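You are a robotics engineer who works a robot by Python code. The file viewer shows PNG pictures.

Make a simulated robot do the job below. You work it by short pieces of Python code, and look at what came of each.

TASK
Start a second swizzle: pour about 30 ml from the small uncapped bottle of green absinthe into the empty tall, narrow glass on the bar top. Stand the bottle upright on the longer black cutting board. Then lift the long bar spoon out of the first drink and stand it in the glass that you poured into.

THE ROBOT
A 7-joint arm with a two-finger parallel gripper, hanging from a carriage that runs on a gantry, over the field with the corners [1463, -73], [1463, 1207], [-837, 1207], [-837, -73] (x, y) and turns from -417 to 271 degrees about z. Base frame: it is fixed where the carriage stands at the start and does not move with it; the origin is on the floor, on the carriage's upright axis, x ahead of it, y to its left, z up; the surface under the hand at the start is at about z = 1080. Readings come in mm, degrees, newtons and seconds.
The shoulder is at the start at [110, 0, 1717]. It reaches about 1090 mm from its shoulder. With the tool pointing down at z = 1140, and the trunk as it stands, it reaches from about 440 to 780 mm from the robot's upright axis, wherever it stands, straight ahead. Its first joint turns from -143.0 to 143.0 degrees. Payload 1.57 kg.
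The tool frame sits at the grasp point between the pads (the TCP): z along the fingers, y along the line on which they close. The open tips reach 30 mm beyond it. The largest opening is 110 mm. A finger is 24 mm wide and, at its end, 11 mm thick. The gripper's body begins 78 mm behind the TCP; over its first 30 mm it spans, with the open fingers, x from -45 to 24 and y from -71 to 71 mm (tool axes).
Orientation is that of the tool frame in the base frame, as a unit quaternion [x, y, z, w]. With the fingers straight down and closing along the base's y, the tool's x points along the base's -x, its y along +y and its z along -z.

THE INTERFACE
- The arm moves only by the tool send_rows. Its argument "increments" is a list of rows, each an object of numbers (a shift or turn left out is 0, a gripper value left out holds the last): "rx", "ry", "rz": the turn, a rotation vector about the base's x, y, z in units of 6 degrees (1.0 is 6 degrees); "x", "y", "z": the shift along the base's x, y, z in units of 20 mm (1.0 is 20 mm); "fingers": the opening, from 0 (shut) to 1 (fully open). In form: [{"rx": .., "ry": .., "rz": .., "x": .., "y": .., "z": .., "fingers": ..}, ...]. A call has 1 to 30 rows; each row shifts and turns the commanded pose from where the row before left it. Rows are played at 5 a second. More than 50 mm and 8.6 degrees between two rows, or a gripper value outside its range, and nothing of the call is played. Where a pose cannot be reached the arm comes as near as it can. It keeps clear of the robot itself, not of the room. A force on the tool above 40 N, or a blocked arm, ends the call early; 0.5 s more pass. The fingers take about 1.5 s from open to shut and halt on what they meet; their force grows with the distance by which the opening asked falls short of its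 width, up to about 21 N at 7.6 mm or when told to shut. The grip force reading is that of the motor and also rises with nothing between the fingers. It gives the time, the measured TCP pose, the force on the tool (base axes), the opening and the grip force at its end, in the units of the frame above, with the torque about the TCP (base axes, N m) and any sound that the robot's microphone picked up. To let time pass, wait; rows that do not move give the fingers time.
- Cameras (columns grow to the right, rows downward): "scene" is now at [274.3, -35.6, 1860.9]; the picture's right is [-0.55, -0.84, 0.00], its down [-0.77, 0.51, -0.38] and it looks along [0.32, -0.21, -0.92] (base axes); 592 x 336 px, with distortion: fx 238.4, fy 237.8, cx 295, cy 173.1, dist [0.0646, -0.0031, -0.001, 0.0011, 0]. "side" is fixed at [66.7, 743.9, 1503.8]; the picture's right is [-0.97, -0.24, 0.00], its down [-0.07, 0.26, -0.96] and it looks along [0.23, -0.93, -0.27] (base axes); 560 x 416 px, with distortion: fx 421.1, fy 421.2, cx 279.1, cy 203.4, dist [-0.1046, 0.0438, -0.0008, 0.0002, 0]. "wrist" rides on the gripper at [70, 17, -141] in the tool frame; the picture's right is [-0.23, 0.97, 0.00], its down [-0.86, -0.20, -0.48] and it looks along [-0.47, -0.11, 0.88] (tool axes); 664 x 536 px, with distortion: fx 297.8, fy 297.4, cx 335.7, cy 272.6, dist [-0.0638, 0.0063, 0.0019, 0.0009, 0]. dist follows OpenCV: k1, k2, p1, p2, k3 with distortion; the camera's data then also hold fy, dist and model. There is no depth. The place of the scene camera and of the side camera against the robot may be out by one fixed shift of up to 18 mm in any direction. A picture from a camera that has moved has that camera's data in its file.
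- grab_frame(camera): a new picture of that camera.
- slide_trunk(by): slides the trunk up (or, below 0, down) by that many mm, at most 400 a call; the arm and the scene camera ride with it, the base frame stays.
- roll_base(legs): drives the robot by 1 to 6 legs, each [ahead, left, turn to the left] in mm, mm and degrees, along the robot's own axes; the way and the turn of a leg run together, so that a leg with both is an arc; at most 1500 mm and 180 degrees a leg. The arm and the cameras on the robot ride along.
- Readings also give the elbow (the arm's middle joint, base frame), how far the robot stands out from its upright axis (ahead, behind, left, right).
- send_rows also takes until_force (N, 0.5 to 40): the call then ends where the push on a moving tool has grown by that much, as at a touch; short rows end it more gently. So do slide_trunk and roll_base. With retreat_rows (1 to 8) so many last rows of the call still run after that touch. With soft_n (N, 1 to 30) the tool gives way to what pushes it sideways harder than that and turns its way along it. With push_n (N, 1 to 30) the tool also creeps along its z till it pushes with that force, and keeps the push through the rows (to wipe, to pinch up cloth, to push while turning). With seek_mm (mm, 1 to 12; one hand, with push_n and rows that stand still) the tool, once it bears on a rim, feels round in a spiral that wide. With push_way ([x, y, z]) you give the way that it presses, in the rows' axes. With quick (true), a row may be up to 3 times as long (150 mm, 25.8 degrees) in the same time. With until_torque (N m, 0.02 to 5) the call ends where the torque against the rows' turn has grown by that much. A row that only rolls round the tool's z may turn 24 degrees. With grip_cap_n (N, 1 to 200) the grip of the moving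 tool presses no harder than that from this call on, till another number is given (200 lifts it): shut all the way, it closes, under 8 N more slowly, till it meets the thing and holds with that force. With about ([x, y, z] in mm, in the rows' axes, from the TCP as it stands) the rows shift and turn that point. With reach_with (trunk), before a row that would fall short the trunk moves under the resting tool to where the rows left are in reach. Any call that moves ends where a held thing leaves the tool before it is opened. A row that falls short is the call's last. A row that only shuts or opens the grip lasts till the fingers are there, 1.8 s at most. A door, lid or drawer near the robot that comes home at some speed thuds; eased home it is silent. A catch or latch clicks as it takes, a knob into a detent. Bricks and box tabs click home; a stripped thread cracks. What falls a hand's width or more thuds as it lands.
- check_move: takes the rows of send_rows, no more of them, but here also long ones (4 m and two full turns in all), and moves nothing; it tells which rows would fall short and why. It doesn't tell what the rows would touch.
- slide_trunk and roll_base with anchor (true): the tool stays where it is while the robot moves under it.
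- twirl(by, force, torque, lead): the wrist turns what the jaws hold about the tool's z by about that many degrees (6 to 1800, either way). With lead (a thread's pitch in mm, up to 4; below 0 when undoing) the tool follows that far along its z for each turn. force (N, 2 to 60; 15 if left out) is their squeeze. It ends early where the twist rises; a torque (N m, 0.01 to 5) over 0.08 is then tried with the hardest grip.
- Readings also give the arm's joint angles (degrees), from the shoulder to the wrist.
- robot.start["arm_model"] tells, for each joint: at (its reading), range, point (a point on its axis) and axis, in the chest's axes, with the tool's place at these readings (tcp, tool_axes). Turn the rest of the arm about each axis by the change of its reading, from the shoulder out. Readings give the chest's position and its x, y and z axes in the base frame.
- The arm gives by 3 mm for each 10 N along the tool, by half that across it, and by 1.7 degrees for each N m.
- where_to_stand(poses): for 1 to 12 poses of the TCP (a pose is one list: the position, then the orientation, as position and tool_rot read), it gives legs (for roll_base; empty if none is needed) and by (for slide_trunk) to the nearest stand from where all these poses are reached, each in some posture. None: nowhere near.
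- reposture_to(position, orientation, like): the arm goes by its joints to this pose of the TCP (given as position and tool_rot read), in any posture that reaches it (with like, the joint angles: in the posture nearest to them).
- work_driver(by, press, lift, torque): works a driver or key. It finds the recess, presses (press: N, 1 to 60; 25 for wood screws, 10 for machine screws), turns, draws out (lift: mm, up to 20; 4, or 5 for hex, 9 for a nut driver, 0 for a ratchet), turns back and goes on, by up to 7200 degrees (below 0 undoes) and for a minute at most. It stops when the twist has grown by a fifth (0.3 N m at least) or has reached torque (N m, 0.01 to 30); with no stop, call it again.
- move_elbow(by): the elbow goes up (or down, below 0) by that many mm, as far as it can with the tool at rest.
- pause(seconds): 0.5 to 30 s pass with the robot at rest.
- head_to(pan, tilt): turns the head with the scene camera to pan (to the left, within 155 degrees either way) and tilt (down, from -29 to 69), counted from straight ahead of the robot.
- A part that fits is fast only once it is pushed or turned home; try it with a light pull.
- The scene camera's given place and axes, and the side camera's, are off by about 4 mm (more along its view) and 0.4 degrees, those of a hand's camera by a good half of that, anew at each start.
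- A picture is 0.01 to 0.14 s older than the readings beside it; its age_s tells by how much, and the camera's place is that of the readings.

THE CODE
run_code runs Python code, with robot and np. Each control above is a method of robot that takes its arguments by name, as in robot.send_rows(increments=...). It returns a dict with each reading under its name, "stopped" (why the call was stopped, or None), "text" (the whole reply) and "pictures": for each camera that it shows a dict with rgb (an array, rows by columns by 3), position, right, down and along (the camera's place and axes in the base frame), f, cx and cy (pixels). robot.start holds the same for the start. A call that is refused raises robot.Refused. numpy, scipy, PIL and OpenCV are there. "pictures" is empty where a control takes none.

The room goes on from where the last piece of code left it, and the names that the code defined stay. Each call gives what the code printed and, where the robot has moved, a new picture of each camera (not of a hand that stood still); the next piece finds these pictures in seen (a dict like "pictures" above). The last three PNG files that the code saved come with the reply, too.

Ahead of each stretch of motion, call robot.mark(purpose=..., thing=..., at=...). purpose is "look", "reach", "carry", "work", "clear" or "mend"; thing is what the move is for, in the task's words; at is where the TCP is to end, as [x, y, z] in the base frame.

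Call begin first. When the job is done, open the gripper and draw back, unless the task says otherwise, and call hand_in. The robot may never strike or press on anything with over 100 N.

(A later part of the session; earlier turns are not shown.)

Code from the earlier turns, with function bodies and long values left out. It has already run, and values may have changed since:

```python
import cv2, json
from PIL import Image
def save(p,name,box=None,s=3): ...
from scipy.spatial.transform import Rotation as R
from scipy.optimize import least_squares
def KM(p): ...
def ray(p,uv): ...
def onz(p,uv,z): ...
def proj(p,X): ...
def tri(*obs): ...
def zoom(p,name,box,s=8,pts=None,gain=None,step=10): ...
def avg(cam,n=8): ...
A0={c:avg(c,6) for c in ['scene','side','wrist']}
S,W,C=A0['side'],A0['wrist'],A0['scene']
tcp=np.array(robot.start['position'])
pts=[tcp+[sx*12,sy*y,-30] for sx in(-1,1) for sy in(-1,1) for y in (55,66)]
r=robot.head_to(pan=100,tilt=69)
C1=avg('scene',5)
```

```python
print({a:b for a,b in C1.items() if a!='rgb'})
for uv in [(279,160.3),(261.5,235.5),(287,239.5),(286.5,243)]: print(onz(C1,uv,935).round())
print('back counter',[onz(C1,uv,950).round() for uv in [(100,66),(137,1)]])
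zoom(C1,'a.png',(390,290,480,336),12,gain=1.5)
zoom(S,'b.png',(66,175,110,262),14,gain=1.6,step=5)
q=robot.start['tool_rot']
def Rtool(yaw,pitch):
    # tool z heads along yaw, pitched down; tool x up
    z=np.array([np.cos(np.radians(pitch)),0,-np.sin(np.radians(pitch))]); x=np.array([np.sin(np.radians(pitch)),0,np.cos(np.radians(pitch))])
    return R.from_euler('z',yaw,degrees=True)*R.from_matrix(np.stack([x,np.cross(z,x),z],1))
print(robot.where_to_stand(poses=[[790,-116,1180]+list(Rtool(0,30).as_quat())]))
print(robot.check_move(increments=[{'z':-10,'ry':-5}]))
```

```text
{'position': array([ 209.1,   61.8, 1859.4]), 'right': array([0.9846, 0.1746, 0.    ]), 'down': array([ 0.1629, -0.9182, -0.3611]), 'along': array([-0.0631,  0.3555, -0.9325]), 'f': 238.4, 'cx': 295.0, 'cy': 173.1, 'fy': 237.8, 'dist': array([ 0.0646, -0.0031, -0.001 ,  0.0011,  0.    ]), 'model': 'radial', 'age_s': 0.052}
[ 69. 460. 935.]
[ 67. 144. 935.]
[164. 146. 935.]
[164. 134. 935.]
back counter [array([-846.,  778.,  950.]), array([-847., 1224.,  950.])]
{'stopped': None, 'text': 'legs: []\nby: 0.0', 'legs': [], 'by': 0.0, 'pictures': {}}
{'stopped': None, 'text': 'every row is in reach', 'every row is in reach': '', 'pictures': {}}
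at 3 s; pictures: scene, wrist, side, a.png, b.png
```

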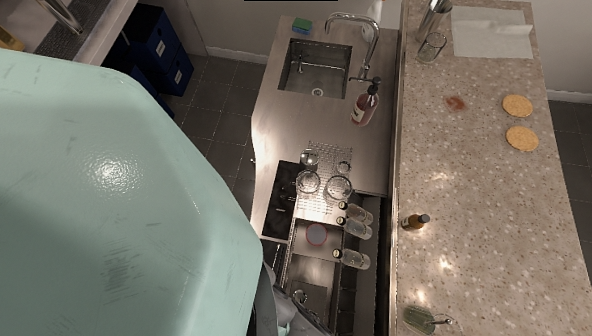

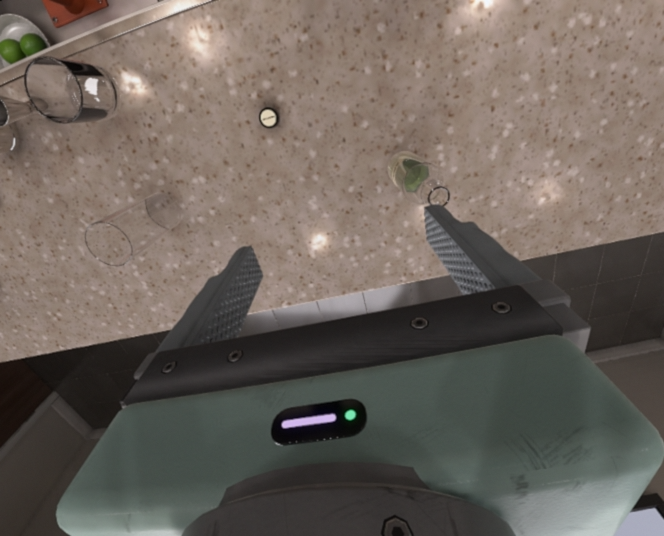

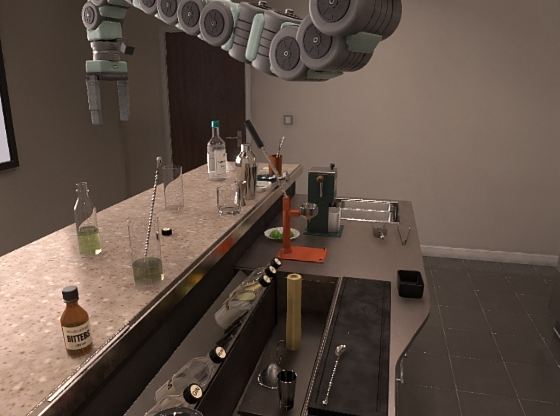

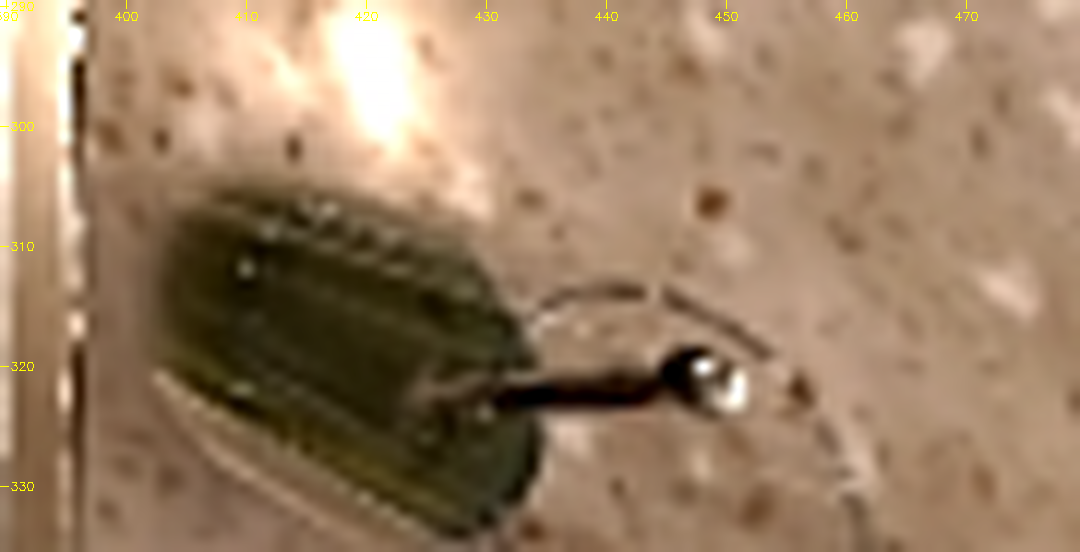

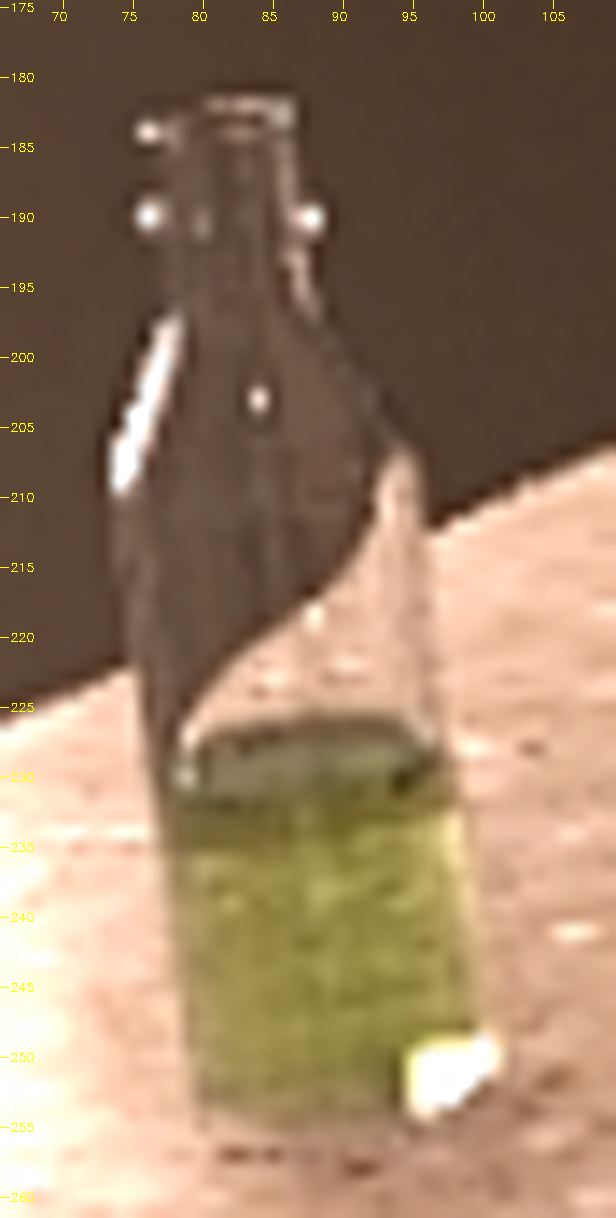

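```python
def adj(p,sh,rv=(0,0,0)):
    q=dict(p); q['position']=np.array(p['position'])+sh
    M=np.stack([p['right'],p['down'],p['along']],1)@R.from_rotvec(np.radians(rv)).as_matrix()
    q['right'],q['down'],q['along']=M.T; return q
obs={'mouth':[('S',(81.0,183.2)),('W',(438.4,196.5)),('C',(224.8,100))],
 'rim':[('S',(171.6,166.6)),('W',(108.4,243.2))],
 'cap':[('S',(166,228.7)),('W',(268.3,117.5))],
 'spoon':[('S',(158.6,158.7)),('C',(218.7,195.2)),('C1',(448.8,321.2))],
 'bit':[('S',(69.7,288.3)),('C',(151.5,242.7)),('C1',(424.3,218.2))],
 'b1':[('S',(342.5,276.3)),('C',(403,235.7))],'b2':[('S',(390,281)),('C',(431.3,272))],'b3':[('S',(307.5,406)),('C1',(286.5,243))],
 'drim':[('S',(142,219)),('C',(232.2,184))]}
cams0={'S':S,'W':W,'C':C,'C1':C1}
names=list(obs); X0=np.array([tri(*[(cams0[c],uv) for c,uv in obs[n]])[0] for n in names])
def cams(x): return {'S':adj(S,x[0:3]+x[3:6],x[6:9]),'C':adj(C,x[0:3]+x[9:12],x[12:15]),'C1':adj(C1,x[0:3]+x[9:12],x[12:15]),'W':adj(W,x[15:18],x[18:21])}
def res(x):
    cs=cams(x); X=x[21:].reshape(-1,3); r=[x[0:3]/10,x[3:6]/5,x[6:9]/.3,x[9:12]/5,x[12:15]/.3,x[15:18]/1.5,x[18:21]/.15]
    for n,Xi in zip(names,X):
        for c,uv in obs[n]: r.append((proj(cs[c],Xi)[0]-uv)/.5)
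    for d,uv in [((12,66),(91.8,123.9)),((-12,55),(102.3,123.8)),((12,-55),(119.8,119.8)),((-12,-66),(129,119.6))]:
        r.append((proj(cs['S'],tcp+[d[0],d[1],-30])[0]-uv)/.6)
    r.append((proj(cs['S'],[X[0,0],X[0,1],1080])[0]-(90,253))/.8)
    r.append((proj(cs['W'],[X[0,0],X[0,1],1080])[0]-(405.5,169.3))/.8)
    return np.concatenate(r)
so=least_squares(res,np.r_[np.zeros(21),X0.ravel()]); xc=so.x
print(xc[:21].round(2),so.cost)
PT=dict(zip(names,xc[21:].reshape(-1,3).round(1))); print(PT)
cs=cams(xc); Sa,Wa,Ca=cs['S'],cs['W'],cs['C']
def circ(c,r,z,n=60): 
    t=np.linspace(0,2*np.pi,n,endpoint=False); return np.stack([c[0]+r*np.cos(t),c[1]+r*np.sin(t),np.full(n,z)],1)
m=PT['mouth'];g=PT['rim'];d=PT['drim']
pts=np.vstack([circ(m,10.5,m[2]),circ(m,25,1080),circ(m,25,1200),circ(m,23,1143),circ(g,31,g[2]),circ(g,31,1080),circ(d,31,d[2]),circ(d,31,1080)])
zoom(Sa,'a.png',(60,145,200,295),8,pts=proj(Sa,pts))
zoom(Wa,'b.png',(370,135,470,220),10,gain=1.8,pts=proj(Wa,pts))
zoom(Wa,'c.png',(70,180,200,280),9,gain=2.5,pts=proj(Wa,pts))
```

```text
[-8.59 -1.16  4.65 -0.5   2.13 -0.38 -0.09  0.19 -0.13 -1.65 -2.42  1.55
 -0.5  -0.06 -0.34 -0.91 -0.95  1.3   0.09 -0.22 -0.02] 13.747891784373461
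{'mouth': array([ 785.7, -121.7, 1268.3]), 'rim': array([ 756.2, -542.6, 1233.8]), 'cap': array([ 662.2, -311.8, 1095.2]), 'spoon': array([ 478.4,   18.5, 1368.1]), 'bit': array([ 530.3,  242.5, 1192.3]), 'b1': array([ 147. , -443.8,  940.8]), 'b2': array([   4.7, -438.6,  943.4]), 'b3': array([155.2, 122.1, 939.6]), 'drim': array([ 547.4,  -12.9, 1229.1])}
at 3 s; pictures: a.png, b.png, c.png
```

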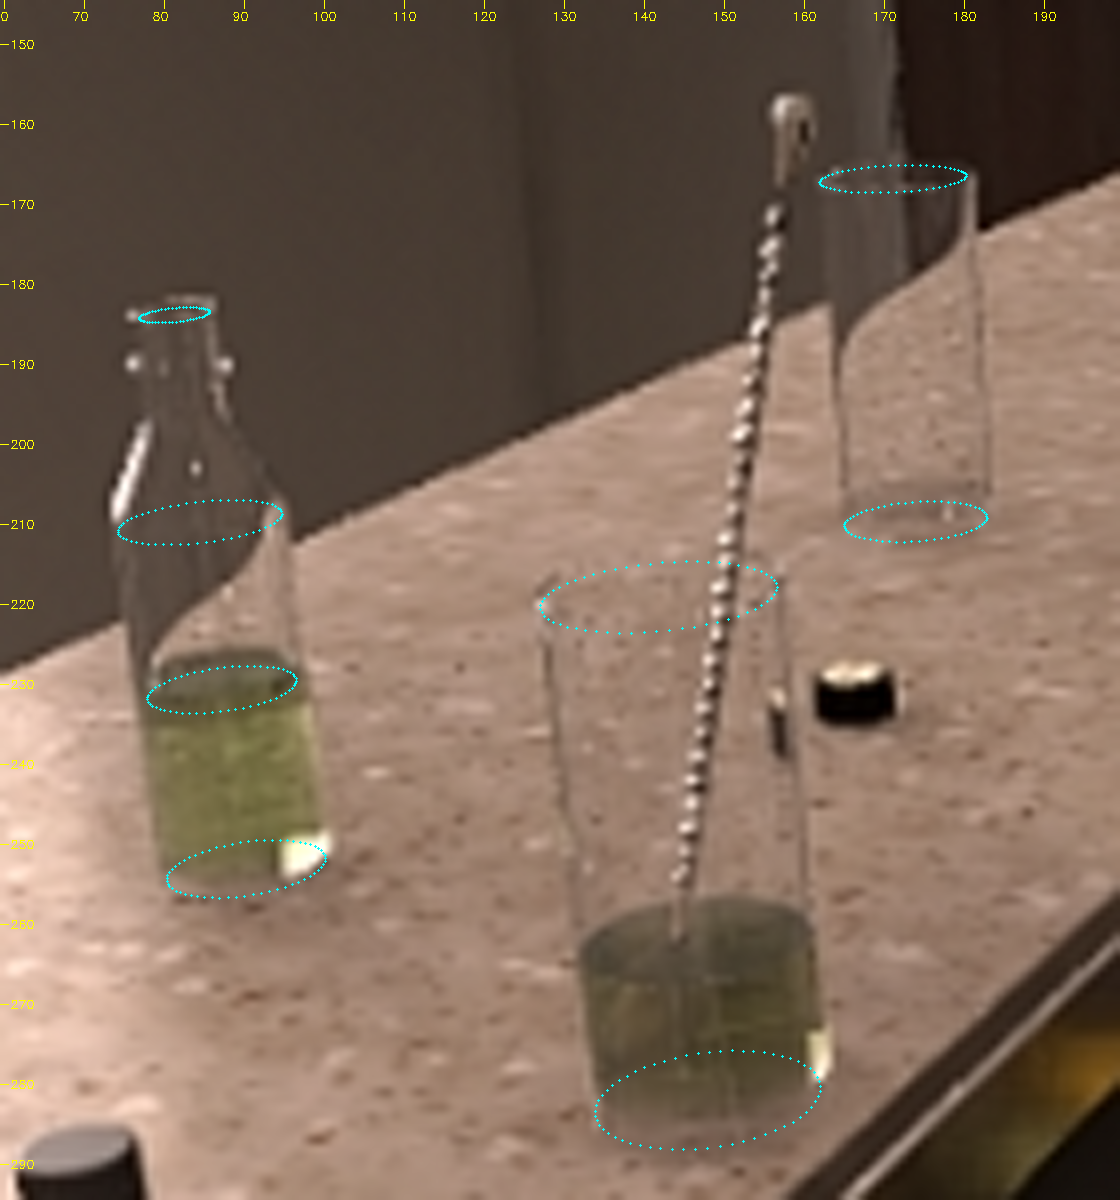

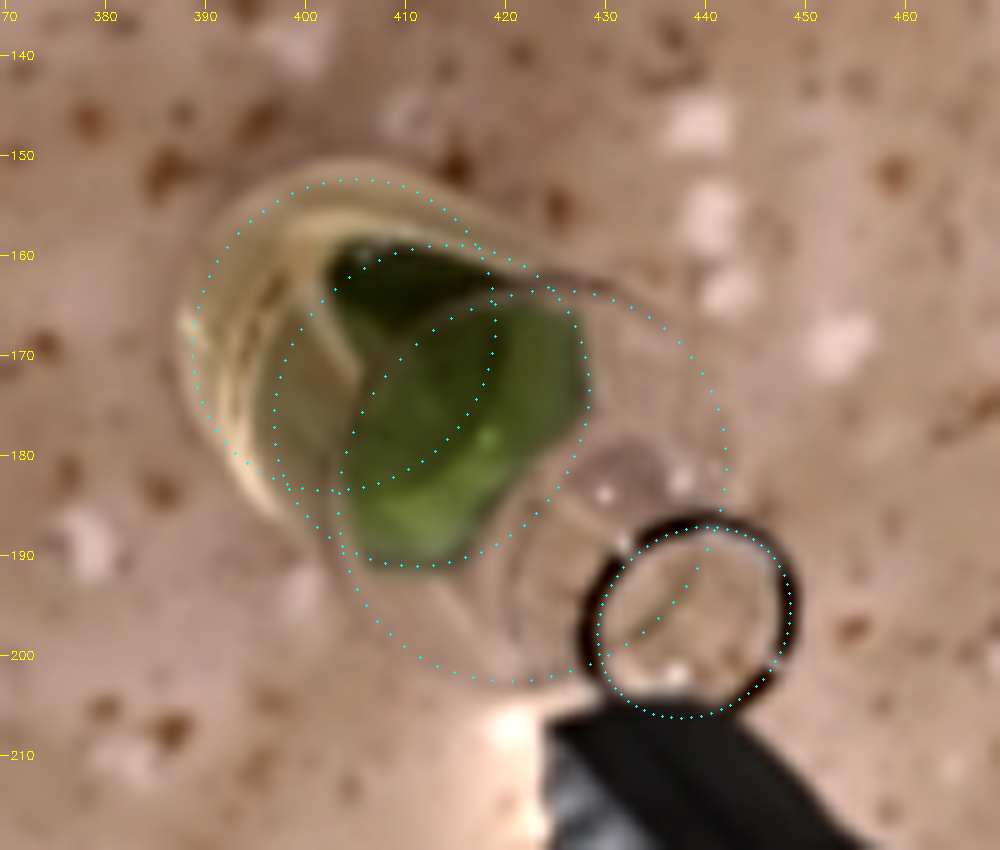

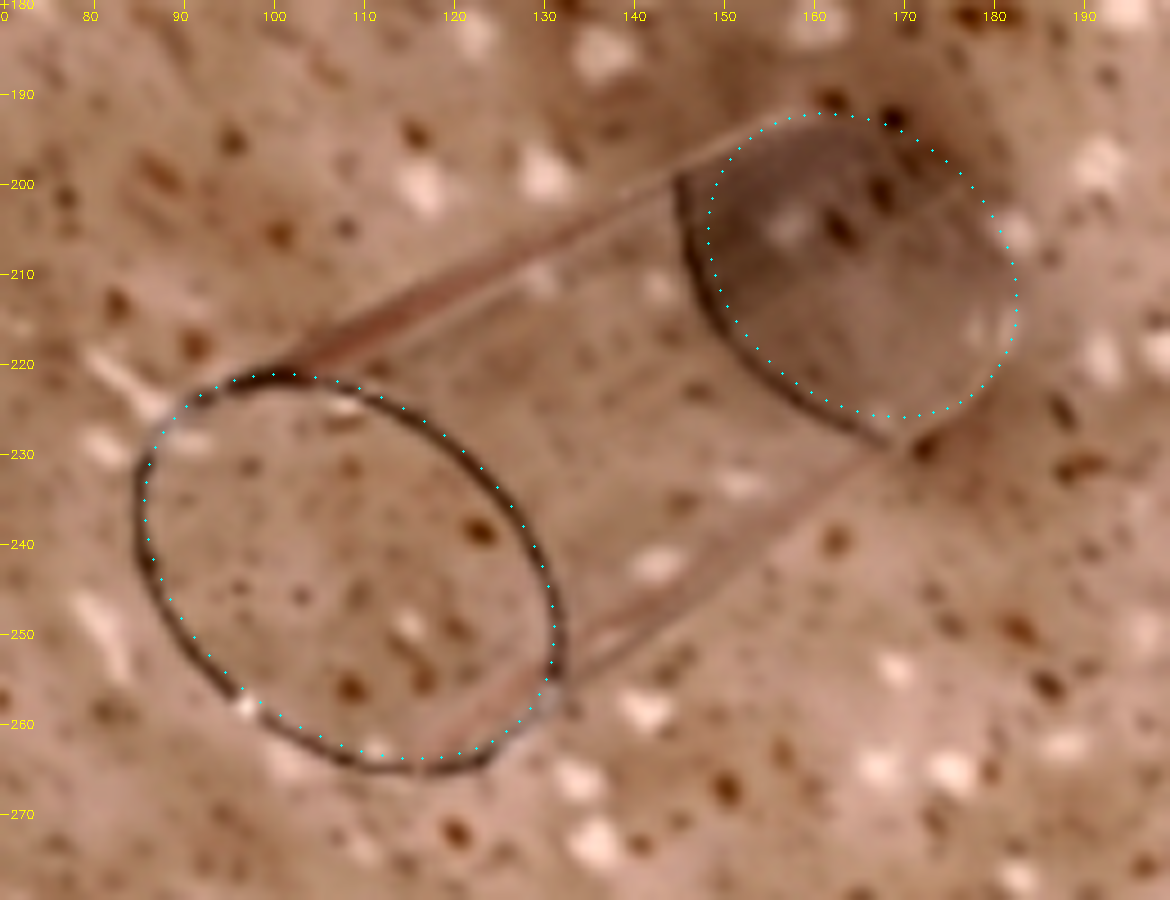

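```python
def rot(a,d): return R.from_rotvec(np.array(a,float)*np.radians(d)).as_matrix()
CH=[(0,(0,0,-1),85)]+[(1,(0,-1,0),65.1)]*3+[(2,(-1,0,0),65.1)]*2+[(3,(0,-1,0),65.1)]*4+[(4,(0,0,-1),59.5)]+[(5,(0,-1,0),65)]*2+[(5,(0,-1,0),60),(6,(0,0,-1),173)]
AM=robot.start['arm_model']; LIM=np.array(AM['range']); RT=np.eye(3)
def _r(a,d):
    c,s=np.cos(np.radians(d)),np.sin(np.radians(d))
    if a[2]: s*=a[2]; return np.array([[c,-s,0],[s,c,0],[0,0,1]])
    if a[1]: s*=a[1]; return np.array([[c,0,s],[0,1,0],[-s,0,c]])
    s*=a[0]; return np.array([[1,0,0],[0,c,-s],[0,s,c]])
CHEST=np.array([0,0,1631.8])
def fk(q,chest=None):
    p=np.array([110,0,85.])+(CHEST if chest is None else chest);M=np.eye(3);ps=[p]
    for j,a,l in CH:
        M=M@_r(a,q[j]); p=p-M[:,2]*l; ps.append(p)
    return p,M@RT,np.array(ps)
q0=np.array(AM['at']); p,M,ps=fk(q0); RT=M.T@np.array(AM['tool_axes']).T
print(p,RT.round(3))
RT=R.from_matrix(RT).as_matrix()
WJ=np.array([1,3,2,4,1,3,1.])
def ik(pos,Rm,qs,chest=None,w=0.02,qref=None):
    qref=qs if qref is None else qref
    def f(q):
        p,M,_=fk(q,chest); return np.r_[p-pos,R.from_matrix(M@Rm.T).as_rotvec()*300,(q-qref)*WJ*w]
    s=least_squares(f,np.clip(qs,LIM[:,0]+.01,LIM[:,1]-.01),bounds=(LIM[:,0],LIM[:,1])); return s.x,np.linalg.norm(s.fun[:6])
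for n,a,b in [('handle top',(247,121),(434,54)),('handle low',(261,146),(430,90)),('juicer col',(286.5,198),(421,143)),('juicer cup',(309,206),(434.5,164)),('shaker top',(245.3,144),(436,56)),('rocks rim',(228,187),(374.5,108.5)),('crusher knob',(332,164),(528,118)),('black bowl',(410,276),(445,288))]:
    print(n,tri((Sa,a),(Ca,b)))
print('tube',[onz(Sa,(293.7,275.5),z).round() for z in (1000,1050,1100)],[onz(Sa,(293,347),z).round() for z in (700,750,800,850)])
```

```text
[ 753.30442305 -227.97948901 1445.66376504] [[-1.  0. -0.]
 [ 0.  1.  0.]
 [ 0.  0. -1.]]
handle top (array([ 509.5, -630.7, 1386.9]), [1.5, 1.5])
handle low (array([ 459.5, -629.1, 1303.6]), [0.9, 0.9])
juicer col (array([ 370.3, -630.3, 1125.7]), [1.8, 1.8])
juicer cup (array([ 289.3, -627.6, 1103.4]), [0.9, 0.9])
shaker top (array([ 552.3, -747.1, 1291.2]), [1.6, 1.6])
rocks rim (array([ 554. , -557.1, 1171. ]), [1.0, 1.0])
crusher knob (array([ 247.5, -895.9, 1203.1]), [2.2, 2.2])
black bowl (array([ -48.1, -429.7,  969. ]), [2.6, 2.6])
tube [array([ 270., -293., 1000.]), array([ 249., -191., 1050.]), array([ 228.,  -88., 1100.])] [array([ 288., -389.,  700.]), array([ 274., -319.,  750.]), array([ 260., -249.,  800.]), array([ 245., -178.,  850.])]
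at 3 s; pictures: none, as the robot has not moved
```

```python
B=np.array([786.5,-120.5,1080.]); G=np.array([757.,-541.,1080.]); ZR=1232
def show(n,pos,Rr,qs,chest=None):
    q,e=ik(np.array(pos,float),Rr.as_matrix(),np.array(qs,float),chest); ps=fk(q,chest)[2]
    print(n,'err %.1f'%e,q.round(1)); print('   ',[tuple(int(v) for v in p) for p in ps[[3,5,7,9,11,13]]]); return q
for yaw in (-15,0,15):
  for ph in (10,20):
    Rg=Rtool(yaw,ph)
    q=show(f'grasp {yaw} {ph}',B+[0,0,85],Rg,[15,5,0,18,0,0,0])
print()
for yaw in (0,-20,-35):
  for psi in (15,30):
    ph=15
    Z=R.from_euler('z',yaw,degrees=True)
    Rp=Z*R.from_euler('x',88,degrees=True)*R.from_euler('z',-psi,degrees=True)*Rtool(0,ph)
    u=Z.apply([0,-1,0])
    q=show(f'pour {yaw} {psi} z={Rp.as_matrix()[:,2].round(2)}',np.r_[G[:2],ZR+22]-u*104,Rp,[35,10,0,10,0,0,88])
print()
for yaw in (-60,-90):
    show(f'board {yaw}',[80,-290,1026],Rtool(yaw,15),[85,-15,0,22,0,10,0])
for ph in (0,20,40):
    show(f'spoon {ph}',[490,13,1320],Rtool(0,ph),[0,-10,0,33,0,-10,0])
    show(f'spoon up {ph}',[490,13,1490],Rtool(0,ph),[0,0,0,35,0,-20,0])
```

```text
grasp -15 10 err 0.0 [ 54.1  -0.6 -29.7  16.5  37.9  -6.   76.2]
    [(108, 1, 1501), (132, 23, 1380), (230, 74, 1314), (347, 56, 1262), (448, -9, 1232), (564, -61, 1205)]
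grasp -15 20 err 0.0 [ 57.9  -1.8 -36.   17.   -9.7  -7.4 108.5]
    [(106, 5, 1501), (133, 35, 1384), (243, 86, 1343), (364, 63, 1306), (462, -9, 1280), (574, -63, 1244)]
grasp 0 10 err 0.0 [ 51.2   1.8 -23.   18.4  35.6 -13.1  92.5]
    [(113, -4, 1501), (140, 2, 1377), (229, 37, 1291), (341, 1, 1238), (436, -77, 1224), (557, -120, 1205)]
grasp 0 20 err 0.0 [ 54.7   1.  -29.7  19.4   5.6 -15.4 105.6]
    [(112, -2, 1501), (142, 10, 1380), (245, 52, 1317), (362, 14, 1279), (451, -71, 1272), (567, -120, 1244)]
grasp 15 10 err 0.0 [ 50.4   5.2 -15.8  17.2  49.2 -18.2  93.9]
    [(121, -13, 1502), (156, -28, 1379), (238, -23, 1280), (344, -73, 1227), (440, -152, 1221), (564, -179, 1205)]
grasp 15 20 err 0.0 [ 52.    4.9 -20.5  19.1  25.2 -20.7 106.6]
    [(120, -13, 1502), (157, -24, 1380), (250, -8, 1293), (362, -59, 1254), (452, -144, 1264), (575, -177, 1244)]

pour 0 15 z=[ 0.93  0.25 -0.26] err 0.0 [ 62.4  22.3  -4.7   1.9  76.4 -21.7 172. ]
    [(142, -62, 1525), (202, -166, 1474), (276, -261, 1426), (351, -360, 1386), (424, -455, 1353), (539, -495, 1314)]
pour 0 30 z=[ 0.84  0.24 -0.49] err 0.0 [ 64.   29.8  -8.   -6.6  71.1 -18.6 172. ]
    [(148, -79, 1542), (213, -192, 1540), (300, -288, 1532), (383, -380, 1493), (458, -462, 1437), (562, -493, 1368)]
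pour -20 15 z=[ 0.96 -0.08 -0.26] err 0.0 [ 86.7  21.2 -24.7  -0.3  70.8  -9.3 172. ]
    [(113, -67, 1522), (147, -176, 1467), (250, -246, 1429), (353, -316, 1390), (451, -382, 1352), (568, -423, 1314)]
pour -20 30 z=[ 0.87 -0.06 -0.49] err 0.0 [ 77.   31.  -22.7  -8.6  91.7  -8.3 172. ]
    [(130, -88, 1545), (183, -204, 1551), (293, -272, 1546), (397, -338, 1503), (485, -395, 1436), (590, -429, 1368)]
pour -35 15 z=[ 0.91 -0.33 -0.26] err 0.0 [ 83.2  20.  -26.7   0.4  73.5  -2.1 172. ]
    [(117, -63, 1520), (159, -166, 1458), (271, -220, 1420), (382, -275, 1383), (490, -329, 1349), (605, -378, 1314)]
pour -35 30 z=[ 0.82 -0.28 -0.49] err 0.0 [   5.7   18.8   22.5    7.3 -122.5   13.6   56. ]
    [(170, -6, 1518), (271, -41, 1449), (342, -140, 1405), (428, -236, 1390), (518, -323, 1398), (624, -390, 1368)]

board -60 err 0.0 [ 34.4 -20.   19.4  23.8  76.9  15.8 156.8]
    [(57, 36, 1520), (-45, 80, 1457), (-148, 56, 1386), (-162, 16, 1265), (-100, -17, 1162), (-32, -95, 1086)]
board -90 err 0.0 [ 118.8  -14.6    4.8   26.5  -58.6    9.1 -123.2]
    [(133, 42, 1512), (171, 123, 1418), (184, 189, 1310), (153, 151, 1193), (105, 52, 1135), (79, -64, 1086)]
spoon 0 err 34.2 [-10.  -14.1  -6.5  37.   -1.6  -3.4 172. ]
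    [(63, -8, 1511), (-23, -16, 1415), (-75, 1, 1304), (17, 16, 1225), (138, 13, 1256), (266, 12, 1278)]
spoon up 0 err 143.9 [-10.1  -9.8  -6.5  37.   -4.   -2.8 172. ]
    [(77, -5, 1506), (13, -9, 1393), (-12, 12, 1274), (95, 30, 1218), (206, 25, 1275), (325, 22, 1327)]
spoon 20 err 105.1 [ -8.9 -12.6  -7.   37.   -3.4  -8.7 172. ]
    [(68, -6, 1509), (-11, -11, 1407), (-54, 10, 1293), (45, 25, 1221), (162, 17, 1262), (291, 13, 1275)]
spoon up 20 err 158.5 [ -41.6   25.2  -14.8   37.  -111.   -39.   120.2]
    [(168, 51, 1531), (249, 146, 1499), (292, 261, 1512), (313, 277, 1632), (294, 189, 1719), (363, 88, 1725)]
spoon 40 err 144.6 [-29.    9.9 -34.3  37.  -95.7 -28.2 149.1]
    [(138, 16, 1506), (172, 76, 1403), (168, 198, 1385), (263, 245, 1447), (344, 178, 1513), (450, 112, 1493)]
spoon up 40 err 217.8 [ 50.4   7.3  -1.6  37.   72.  -39.  172. ]
    [(125, -19, 1504), (158, -55, 1383), (214, -113, 1289), (285, -200, 1340), (294, -220, 1463), (395, -190, 1525)]
at 3 s; pictures: none, as the robot has not moved
```

```python
R0=R.from_quat(robot.start['tool_rot']).as_matrix()
CAMR=R0.T@np.stack([W['right'],W['down'],W['along']],1); CAMP=R0.T@(W['position']-tcp); print(CAMP,CAMR.round(3))
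def wcam(pos,Rm):
    p=dict(W); p['position']=pos+Rm@CAMP; p['right'],p['down'],p['along']=(Rm@CAMR).T; return p
for ph in (5,10,15):
  for hg in (85,95):
    for psi in (15,25,35):
        Rp=R.from_euler('x',88,degrees=True)*R.from_euler('z',-psi,degrees=True)*Rtool(0,ph)
        pos=np.r_[G[:2],ZR+24]+np.array([0,189-hg+8,-3]); c=wcam(pos,Rp.as_matrix())
        v=G+[0,0,15]-c['position']
        print(ph,hg,psi,proj(c,[G+[0,0,12],G+[0,0,23],np.r_[G[:2],ZR+24]+[0,8,0]]).round().tolist(),'elev %.0f'%np.degrees(np.arctan2(-v[2],np.hypot(*v[:2]))))
for yaw in (5,15):
    q=show(f'pre {yaw}',B+[0,0,95]-Rtool(yaw,10).as_matrix()[:,2]*85,Rtool(yaw,10),[25,0,0,22,-90,10,-90])
    q=show(f'grasp {yaw}',B+[0,0,95],Rtool(yaw,10),q)
for yaw in (-10,-25):
    Z=R.from_euler('z',yaw,degrees=True)
    Rp=Z*R.from_euler('x',88,degrees=True)*R.from_euler('z',-25,degrees=True)*Rtool(0,10)
    show(f'pour {yaw}',np.r_[G[:2],ZR+22]-Z.apply([0,-1,0])*102,Rp,[38,10,0,10,-90,10,0])
```

```text
[  70.03334293   16.74293331 -141.46665707] [[-0.225 -0.855 -0.467]
 [ 0.974 -0.197 -0.108]
 [ 0.    -0.479  0.878]]
5 85 15 [[619.0, -42.0], [601.0, -41.0], [272.0, 28.0]] elev 52
5 85 25 [[560.0, -22.0], [547.0, -22.0], [272.0, 28.0]] elev 57
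5 85 35 [[510.0, -6.0], [501.0, -6.0], [272.0, 28.0]] elev 61
5 95 15 [[614.0, -15.0], [597.0, -14.0], [279.0, 59.0]] elev 53
5 95 25 [[558.0, 0.0], [545.0, 1.0], [279.0, 59.0]] elev 57
5 95 35 [[509.0, 13.0], [500.0, 14.0], [279.0, 59.0]] elev 61
10 85 15 [[638.0, -59.0], [619.0, -57.0], [268.0, 25.0]] elev 54
10 85 25 [[574.0, -41.0], [560.0, -40.0], [268.0, 25.0]] elev 58
10 85 35 [[519.0, -27.0], [509.0, -26.0], [268.0, 25.0]] elev 62
10 95 15 [[631.0, -29.0], [613.0, -27.0], [276.0, 58.0]] elev 54
10 95 25 [[570.0, -17.0], [557.0, -15.0], [276.0, 58.0]] elev 58
10 95 35 [[517.0, -5.0], [508.0, -4.0], [276.0, 58.0]] elev 63
15 85 15 [[662.0, -77.0], [641.0, -74.0], [264.0, 25.0]] elev 56
15 85 25 [[589.0, -61.0], [575.0, -60.0], [264.0, 25.0]] elev 60
15 85 35 [[530.0, -49.0], [520.0, -47.0], [264.0, 25.0]] elev 64
15 95 15 [[650.0, -43.0], [631.0, -40.0], [273.0, 60.0]] elev 56
15 95 25 [[583.0, -34.0], [570.0, -31.0], [273.0, 60.0]] elev 60
15 95 35 [[527.0, -25.0], [517.0, -23.0], [273.0, 60.0]] elev 64
pre 5 err 0.0 [  27.9    0.2   -0.5   25.9 -125.5   13.6  -54.3]
    [(110, 0, 1501), (111, 0, 1371), (139, -12, 1248), (241, -65, 1194), (348, -122, 1225), (474, -147, 1230)]
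grasp 5 err 0.0 [  24.     4.7   -2.3   20.4 -124.    10.8  -61.6]
    [(124, -6, 1502), (154, -17, 1376), (207, -29, 1260), (316, -70, 1207), (430, -119, 1220), (557, -140, 1215)]
pre 15 err 0.0 [ 26.4   2.5   8.1  23.3 -99.2  15.1 -64.4]
    [(117, -3, 1501), (128, -19, 1373), (149, -68, 1257), (245, -136, 1207), (355, -189, 1229), (484, -201, 1230)]
grasp 15 err 0.0 [  20.4    6.4    4.7   18.5 -100.8   13.4  -72.7]
    [(130, -7, 1503), (168, -27, 1380), (217, -67, 1269), (321, -121, 1216), (436, -170, 1223), (564, -179, 1215)]
pour -10 err 0.0 [  32.6   17.    11.6   11.5 -112.2   19.5   31.7]
    [(156, -29, 1515), (233, -94, 1434), (290, -191, 1369), (367, -294, 1352), (449, -386, 1371), (563, -440, 1352)]
pour -25 err 0.0 [  15.4   15.8   18.8   11.3 -118.8   14.    51.9]
    [(160, -13, 1513), (244, -58, 1428), (304, -156, 1368), (390, -252, 1352), (483, -333, 1371), (595, -394, 1352)]
at 3 s; pictures: none, as the robot has not moved
```

```python
def seg(P,a,b):
    a=np.array(a,float);b=np.array(b,float);t=np.clip((P-a)@(b-a)/((b-a)@(b-a)),0,1);return np.linalg.norm(P-a-t[:,None]*(b-a),axis=1)
OB={'bottle':(B,B+[0,0,120],27),'neck':(B+[0,0,120],B+[0,0,185],15),'drink':((547,-13,1080),(547,-13,1225),34),'spoon':((565,-21,1092),(478,18,1368),6),
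'glass':(G,G+[0,0,145],33),'rocks':((554,-557,1080),(554,-557,1160),45),'handle':((370,-630,1150),(510,-631,1387),14),'juicer':((370,-630,930),(370,-630,1150),25),'jcup':((289,-628,1070),(289,-628,1090),50),'shaker':((552,-747,1080),(552,-747,1270),45),'jig':((550,-660,1080),(550,-660,1180),25),
'tube':((260,-250,800),(260,-250,1030),25),'edge':((510,-1500,1060),(510,1200,1060),25),'rail':((320,-450,980),(320,400,980),25),'bowl':((-48,-430,930),(-48,-430,940),60)}
def toolpts(gap=110):
    P=[];
    for z in (-78,-50,-20,10,30):
        for x in (-12,12):
            for y in (gap/2,gap/2+(11 if z>0 else 20)): P+= [(x,y,z),(x,-y,z)]
    for z in (-78,-130):
        for x in (-45,24):
            for y in (-75,-35,0,35,75): P.append((x,y,z))
    P+=[(90,17,-141),(80,35,-130),(85,0,-130),(90,17,-170)]
    return np.array(P,float)
RAD=np.array([75,75,75,75,70,70,62,62,58,58,55,52,52,50,45])
def clear(qs,chest=None,gap=110,skip=(),extra=None):
    out={}
    for i,q in enumerate(qs):
        p,M,ps=fk(q,chest); tp=toolpts(gap)
        if extra is not None: tp=np.vstack([tp,extra])
        P=np.vstack([ps[:15],p+tp@M.T]); rad=np.r_[RAD,np.zeros(len(tp))]
        ds={n:(seg(P,a,b)-r-rad) for n,(a,b,r) in OB.items() if n not in skip}
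        ds['bar']=np.where(P[:,0]>490,P[:,2]-rad-1080,999); ds['counter']=np.where(P[:,0]>-130,P[:,2]-rad-941,999)
        for n,d in ds.items():
            if n not in out or d.min()<out[n][0]: out[n]=(int(d.min()),i,int(d.argmin()))
    return {n:v for n,v in out.items() if v[0]<120}
print(tri((Sa,(219.5,352.3)),(Ca,(243.3,281))))
HG=105
for yaw in (12,18):
  for back,up in ((80,0),(90,15),(100,30)):
    Rg=Rtool(yaw,0); pre=B+[0,0,HG+up]-Rg.as_matrix()[:,2]*back
    q1=show(f'pre {yaw} {back} {up}',pre,Rg,[32,2,4,23,-95,15,-70])
    qs=[q0+(q1-q0)*t for t in np.linspace(0,1,21)]
    print('   ',clear(qs)); print('   ',[tuple(int(v) for v in fk(q)[0]) for q in qs[::2]])
```

```text
(array([ 326.6,  115.7, 1023.2]), [0.1, 0.1])
pre 12 80 0 err 0.0 [ 32.6   2.1   0.6  21.  -89.2  14.9 -89.4]
    [(116, -3, 1501), (127, -12, 1372), (157, -34, 1249), (248, -94, 1183), (353, -162, 1184), (480, -185, 1185)]
    {'bottle': (2, 19, 50), 'neck': (8, 19, 50), 'drink': (45, 20, 65), 'spoon': (70, 20, 65), 'glass': (55, 12, 37), 'edge': (53, 20, 13), 'bar': (60, 20, 59)}
    [(753, -227, 1445), (802, -309, 1396), (833, -386, 1365), (847, -447, 1349), (848, -485, 1346), (842, -493, 1348), (832, -469, 1347), (817, -415, 1335), (796, -336, 1304), (762, -240, 1252), (708, -137, 1185)]
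pre 12 90 15 err 0.0 [ 32.4   1.5   1.7  22.4 -90.6  14.9 -84.3]
    [(114, -2, 1501), (122, -10, 1371), (147, -35, 1249), (238, -98, 1186), (343, -164, 1195), (470, -187, 1200)]
    {'bottle': (22, 19, 48), 'neck': (18, 19, 50), 'drink': (46, 20, 65), 'spoon': (74, 20, 65), 'glass': (59, 11, 37), 'edge': (70, 20, 13), 'bar': (75, 20, 59)}
    [(753, -227, 1445), (802, -312, 1398), (832, -391, 1368), (843, -456, 1356), (842, -496, 1357), (832, -504, 1363), (820, -479, 1366), (805, -422, 1355), (784, -340, 1324), (751, -242, 1271), (698, -139, 1200)]
pre 12 100 30 err 0.0 [ 32.5   1.    2.8  23.6 -92.   14.8 -79.3]
    [(112, -1, 1501), (116, -8, 1371), (137, -36, 1249), (229, -102, 1189), (334, -167, 1205), (460, -189, 1215)]
    {'bottle': (42, 19, 48), 'neck': (29, 19, 50), 'drink': (47, 20, 65), 'spoon': (78, 20, 65), 'glass': (64, 11, 37), 'edge': (85, 20, 14), 'bar': (90, 20, 59)}
    [(753, -227, 1445), (803, -315, 1399), (831, -398, 1372), (839, -465, 1363), (834, -507, 1368), (821, -516, 1378), (807, -489, 1384), (791, -429, 1376), (772, -345, 1345), (740, -245, 1290), (688, -141, 1215)]
pre 18 80 0 err 0.0 [ 35.5   3.8   1.5  19.3 -86.   18.  -91.8]
    [(120, -7, 1502), (140, -23, 1374), (173, -55, 1254), (261, -123, 1190), (362, -197, 1186), (488, -217, 1185)]
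    {'bottle': (6, 19, 50), 'neck': (11, 19, 50), 'drink': (68, 20, 65), 'spoon': (93, 20, 65), 'glass': (62, 12, 37), 'tube': (109, 20, 10), 'edge': (51, 20, 13), 'bar': (60, 20, 59)}
    [(753, -227, 1445), (804, -314, 1400), (835, -396, 1372), (849, -462, 1362), (851, -503, 1363), (846, -512, 1368), (837, -487, 1368), (824, -431, 1353), (804, -349, 1317), (768, -250, 1259), (710, -145, 1185)]
pre 18 90 15 err 0.0 [ 35.5   3.2   2.5  20.6 -86.6  18.1 -87.3]
    [(119, -6, 1502), (135, -21, 1373), (164, -55, 1253), (251, -126, 1192), (352, -200, 1197), (479, -220, 1200)]
    {'bottle': (26, 19, 50), 'neck': (21, 19, 50), 'drink': (70, 20, 65), 'spoon': (96, 20, 55), 'glass': (69, 11, 37), 'tube': (110, 20, 10), 'edge': (68, 20, 13), 'bar': (75, 20, 59)}
    [(753, -227, 1445), (804, -316, 1401), (835, -401, 1376), (847, -470, 1369), (845, -512, 1374), (837, -522, 1383), (825, -496, 1386), (812, -438, 1373), (792, -354, 1337), (758, -254, 1277), (700, -148, 1200)]
pre 18 100 30 err 0.0 [ 35.7   2.8   3.5  21.8 -87.1  18.1 -83.1]
    [(117, -5, 1501), (130, -19, 1373), (155, -56, 1253), (242, -130, 1195), (343, -203, 1207), (469, -223, 1215)]
    {'bottle': (46, 19, 50), 'neck': (32, 19, 50), 'drink': (68, 20, 55), 'spoon': (98, 20, 55), 'glass': (78, 10, 37), 'tube': (113, 20, 10), 'edge': (85, 20, 13), 'bar': (90, 20, 59)}
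    [(753, -227, 1445), (805, -319, 1403), (834, -406, 1380), (843, -478, 1376), (838, -523, 1385), (826, -533, 1398), (813, -506, 1404), (799, -446, 1393), (779, -359, 1357), (746, -257, 1296), (691, -151, 1215)]
at 3 s; pictures: none, as the robot has not moved
```

```python
YG=15; Rg=Rtool(YG,0); zg=Rg.as_matrix()[:,2]
pre=B+[0,0,HG+12]-zg*90
q1=show('pre',pre,Rg,[35,2,0,22,-88,16,-88])
ss=lambda t: (lambda u:u*u*(3-2*u))(np.clip(t,0,1))
N=28; qs=[q0];poses=[]
for i in range(1,N+1):
    t=i/N; s=0.5*t+0.5*ss(t)
    pos=tcp+(pre-tcp)*s; pos[0]=tcp[0]+(pre[0]-tcp[0])*(1-(1-s)**1.6)
    q=qs[-1].copy(); q[2]=q0[2]+(q1[2]-q0[2])*s; q[5]=q0[5]+(q1[5]-q0[5])*s
    q[4]=q0[4]+(q1[4]-q0[4])*ss((s-.35)/.65); q[6]=(q0[4]+q0[6])+(q1[4]+q1[6]-q0[4]-q0[6])*s-q[4]
    def f(v):
        qq=q.copy();qq[[0,1,3]]=v;return fk(qq)[0]-pos
    so=least_squares(f,q[[0,1,3]]+[0,-.5,.5]); q[[0,1,3]]=so.x; qs.append(q)
    p,M,_=fk(q); poses.append((p,R.from_matrix(M)))
    z=M[:,2]; print(i,p.round(),q.round(1),'yaw %.0f pitch %.0f'%(np.degrees(np.arctan2(z[1],z[0])),np.degrees(np.arcsin(-z[2]))))
print(clear(qs))
def mkrows(p0,R0_,poses,fingers=None):
    rows=[]
    for k,(p,Rr) in enumerate(poses):
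        d=(np.array(p)-p0)/20; rv=np.degrees((Rr*R0_.inv()).as_rotvec())/6
        row=dict(x=float(d[0]),y=float(d[1]),z=float(d[2]),rx=float(rv[0]),ry=float(rv[1]),rz=float(rv[2]))
        if fingers is not None: row['fingers']=float(fingers[k] if np.ndim(fingers) else fingers)
        rows.append(row);p0,R0_=np.array(p),Rr
    return rows
def mx(rows): return max(np.linalg.norm([r['x'],r['y'],r['z']])*20 for r in rows),max(np.linalg.norm([r['rx'],r['ry'],r['rz']])*6 for r in rows)
rows=mkrows(tcp,R.from_matrix(R0),poses); print(mx(rows))
print(robot.check_move(increments=rows)['text'])
```

```text
pre err 0.0 [ 35.1   2.4   1.4  21.4 -89.4  16.8 -86.6]
    [(116, -4, 1501), (128, -15, 1372), (157, -42, 1251), (246, -109, 1188), (347, -181, 1193), (474, -204, 1197)]
1 [ 752. -226. 1441.] [ 25.7  37.4  -4.1  -0.8   3.2 -36.5 -20.1] yaw 172 pitch 89
2 [ 750. -224. 1435.] [ 25.2  38.2  -4.   -2.4   3.2 -35.3 -23.9] yaw 177 pitch 89
3 [ 748. -222. 1428.] [ 24.7  39.1  -3.9  -4.2   3.2 -33.8 -28.2] yaw -179 pitch 89
4 [ 745. -219. 1421.] [ 24.1  40.   -3.7  -6.    3.2 -32.2 -33. ] yaw -171 pitch 89
5 [ 743. -216. 1413.] [ 23.5  40.8  -3.5  -7.9   3.2 -30.4 -38.2] yaw -152 pitch 89
6 [ 740. -214. 1404.] [ 22.9  41.7  -3.3  -9.7   3.2 -28.6 -43.9] yaw -90 pitch 89
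7 [ 737. -210. 1395.] [ 22.2  42.5  -3.1 -11.6   3.2 -26.5 -49.9] yaw -44 pitch 89
8 [ 734. -207. 1385.] [ 21.6  43.3  -2.9 -13.5   3.2 -24.4 -56.2] yaw -31 pitch 87
9 [ 731. -204. 1375.] [ 20.9  44.   -2.7 -15.3   3.2 -22.2 -62.8] yaw -25 pitch 86
10 [ 728. -200. 1365.] [ 20.3  44.7  -2.4 -17.1   3.2 -20.  -69.6] yaw -22 pitch 84
11 [ 725. -197. 1354.] [ 19.6  45.2  -2.2 -18.8   3.  -17.6 -76.3] yaw -22 pitch 82
12 [ 723. -193. 1343.] [ 18.3  45.7  -1.9 -20.4   0.9 -15.2 -81.3] yaw -28 pitch 80
13 [ 720. -189. 1332.] [ 16.6  46.1  -1.7 -22.   -3.3 -12.8 -84.3] yaw -35 pitch 77
14 [ 717. -186. 1321.] [ 14.9  46.4  -1.4 -23.5  -9.3 -10.4 -85.6] yaw -39 pitch 74
15 [ 715. -182. 1310.] [ 13.6  46.6  -1.2 -25.  -16.7  -8.  -85.4] yaw -39 pitch 71
16 [ 713. -178. 1299.] [ 13.2  46.8  -0.9 -26.4 -25.1  -5.6 -84.2] yaw -36 pitch 69
17 [ 710. -175. 1288.] [ 13.7  46.8  -0.7 -27.6 -34.1  -3.2 -82.3] yaw -29 pitch 67
18 [ 708. -171. 1278.] [ 15.1  46.7  -0.5 -28.5 -43.3  -0.8 -80.1] yaw -20 pitch 66
19 [ 707. -167. 1267.] [ 17.3  46.4  -0.2 -29.  -52.2   1.4 -78. ] yaw -10 pitch 64
20 [ 705. -164. 1257.] [ 20.   45.9   0.  -29.2 -60.5   3.6 -76.3] yaw 1 pitch 62
21 [ 704. -161. 1247.] [ 22.8  45.1   0.2 -29.1 -67.9   5.7 -75.1] yaw 11 pitch 60
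22 [ 703. -158. 1238.] [ 25.6  44.2   0.4 -28.7 -74.4   7.8 -74.7] yaw 19 pitch 57
23 [ 702. -155. 1230.] [ 28.   43.2   0.6 -28.1 -79.6   9.6 -75.1] yaw 26 pitch 53
24 [ 701. -152. 1222.] [ 30.2  42.1   0.8 -27.3 -83.6  11.4 -76.3] yaw 31 pitch 50
25 [ 700. -150. 1214.] [ 32.   41.    1.  -26.6 -86.5  13.  -78.3] yaw 34 pitch 46
26 [ 700. -147. 1208.] [ 33.5  39.9   1.1 -25.9 -88.3  14.4 -80.8] yaw 37 pitch 43
27 [ 700. -145. 1202.] [ 34.7  39.    1.3 -25.2 -89.2  15.7 -83.7] yaw 38 pitch 40
28 [ 700. -144. 1197.] [ 35.6  38.1   1.4 -24.7 -89.4  16.8 -86.6] yaw 39 pitch 37
{'bottle': (20, 24, 52), 'neck': (4, 19, 50), 'drink': (115, 28, 55), 'bar': (45, 28, 49)}
(np.float64(11.984240024021906), np.float64(8.351756727739012))
would fall short: row 13 (row 13: joint 3, 6 at its end (1 is at the shoulder); short by 4.0 mm and 3.0 degrees; another posture of the arm reaches the last pose; with reach_with the robot looks for a place from which the rows are in reach)
at 3 s; pictures: scene, wrist, side
```

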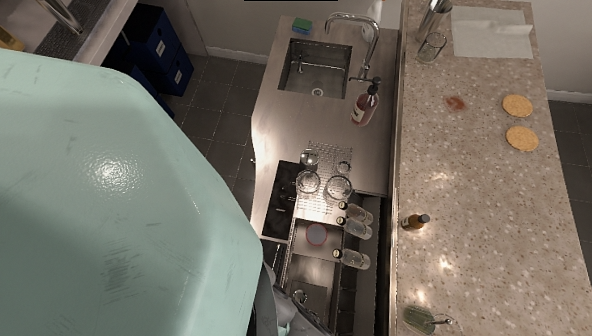

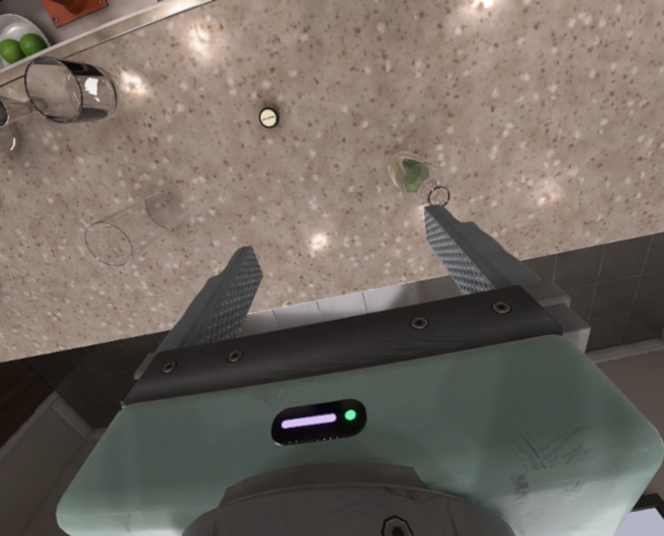

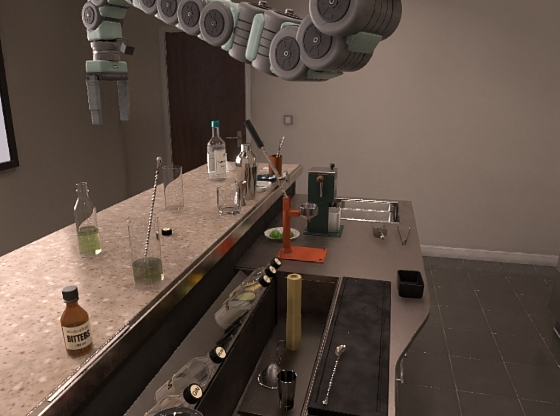

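```python
def path2(qv,n=10): return [q0+(qv-q0)*t for t in np.linspace(0,1,n+1)]+[qv+(q1-qv)*t for t in np.linspace(0,1,n+1)[1:]]
def cost(qv):
    qs=path2(qv,6); F=[fk(q) for q in qs]
    L=sum(np.linalg.norm(a[0]-b[0]) for a,b in zip(F,F[1:])); A=sum(np.degrees(R.from_matrix(a[1]@b[1].T).magnitude()) for a,b in zip(F,F[1:]))
    c=clear(qs[1:-1]); pen=sum(max(0,35-v[0]) for v in c.values())
    J=(np.abs(qv-q0)+np.abs(q1-qv)-np.abs(q1-q0))@WJ
    return L+A*1.5+5*pen+J*.5
from scipy.optimize import minimize
best=None
for g0 in ([20,10,0,20,-15,-8,-120],[22,15,-2,15,-10,-12,-110]):
    s=minimize(cost,np.array(g0,float),method='Nelder-Mead',options=dict(maxfev=500,initial_simplex=np.vstack([g0,np.array(g0)+np.diag([4,3,3,3,10,3,10.])])))
    print(s.fun,s.x.round(1))
    if best is None or s.fun<best.fun: best=s
qv=best.x; qs=path2(qv,15)
for q in qs[::2]:
    p,M,_=fk(q); z=M[:,2]; print(p.round(),q.round(0),'yaw %.0f pitch %.0f'%(np.degrees(np.arctan2(z[1],z[0])),np.degrees(np.arcsin(-z[2]))))
print(clear(qs))
rows=mkrows(tcp,R.from_matrix(R0),[(fk(q)[0],R.from_matrix(fk(q)[1])) for q in qs[1:]]); print(mx(rows))
print(robot.check_move(increments=rows)['text'])
```

```text
924.447062485907 [ 23.5   4.6  -5.5  22.  -40.7  -0.3 -83.9]
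870.8903814991777 [ 14.1  22.4  -4.3   9.  -59.9 -24.8 -43.1]
[ 753. -228. 1446.] [ 26.  37.  -4.   1.   3. -38. -17.] yaw 90 pitch 90
[ 771. -258. 1413.] [ 25.  35.  -4.   2.  -5. -36. -20.] yaw -78 pitch 82
[ 786. -286. 1387.] [ 23.  33.  -4.   3. -14. -34. -24.] yaw -78 pitch 74
[ 799. -311. 1367.] [ 21.  31.  -4.   4. -22. -32. -27.] yaw -78 pitch 65
[ 810. -331. 1352.] [ 20.  29.  -4.   5. -30. -31. -31.] yaw -77 pitch 57
[ 819. -346. 1344.] [ 18.  27.  -4.   6. -39. -29. -34.] yaw -76 pitch 48
[ 826. -355. 1340.] [ 16.  25.  -4.   7. -47. -27. -38.] yaw -74 pitch 40
[ 832. -356. 1340.] [ 15.  23.  -4.   8. -56. -26. -41.] yaw -72 pitch 31
[ 843. -372. 1339.] [ 15.  21.  -4.  10. -62. -22. -46.] yaw -66 pitch 22
[ 852. -394. 1339.] [ 18.  18.  -3.  11. -66. -17. -52.] yaw -57 pitch 13
[ 851. -396. 1339.] [ 21.  16.  -2.  13. -70. -11. -58.] yaw -48 pitch 4
[ 842. -378. 1332.] [ 24.  13.  -2.  15. -74.  -5. -63.] yaw -38 pitch -3
[ 824. -340. 1316.] [ 27.  10.  -1.  16. -78.   0. -69.] yaw -26 pitch -7
[ 795. -286. 1287.] [ 29.   8.  -0.  18. -82.   6. -75.] yaw -12 pitch -8
[ 755. -219. 1246.] [ 32.   5.   1.  20. -86.  11. -81.] yaw 1 pitch -5
[ 700. -144. 1197.] [ 35.   2.   1.  21. -89.  17. -87.] yaw 15 pitch -0
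{'bottle': (11, 29, 48), 'neck': (15, 28, 50), 'drink': (58, 30, 70), 'spoon': (31, 16, 8), 'glass': (104, 20, 53), 'tube': (115, 30, 10), 'edge': (66, 30, 13), 'bar': (71, 30, 65)}
(np.float64(54.62224716930942), np.float64(8.659589892952528))
every row is in reach
at 3 s; pictures: scene, wrist, side
```

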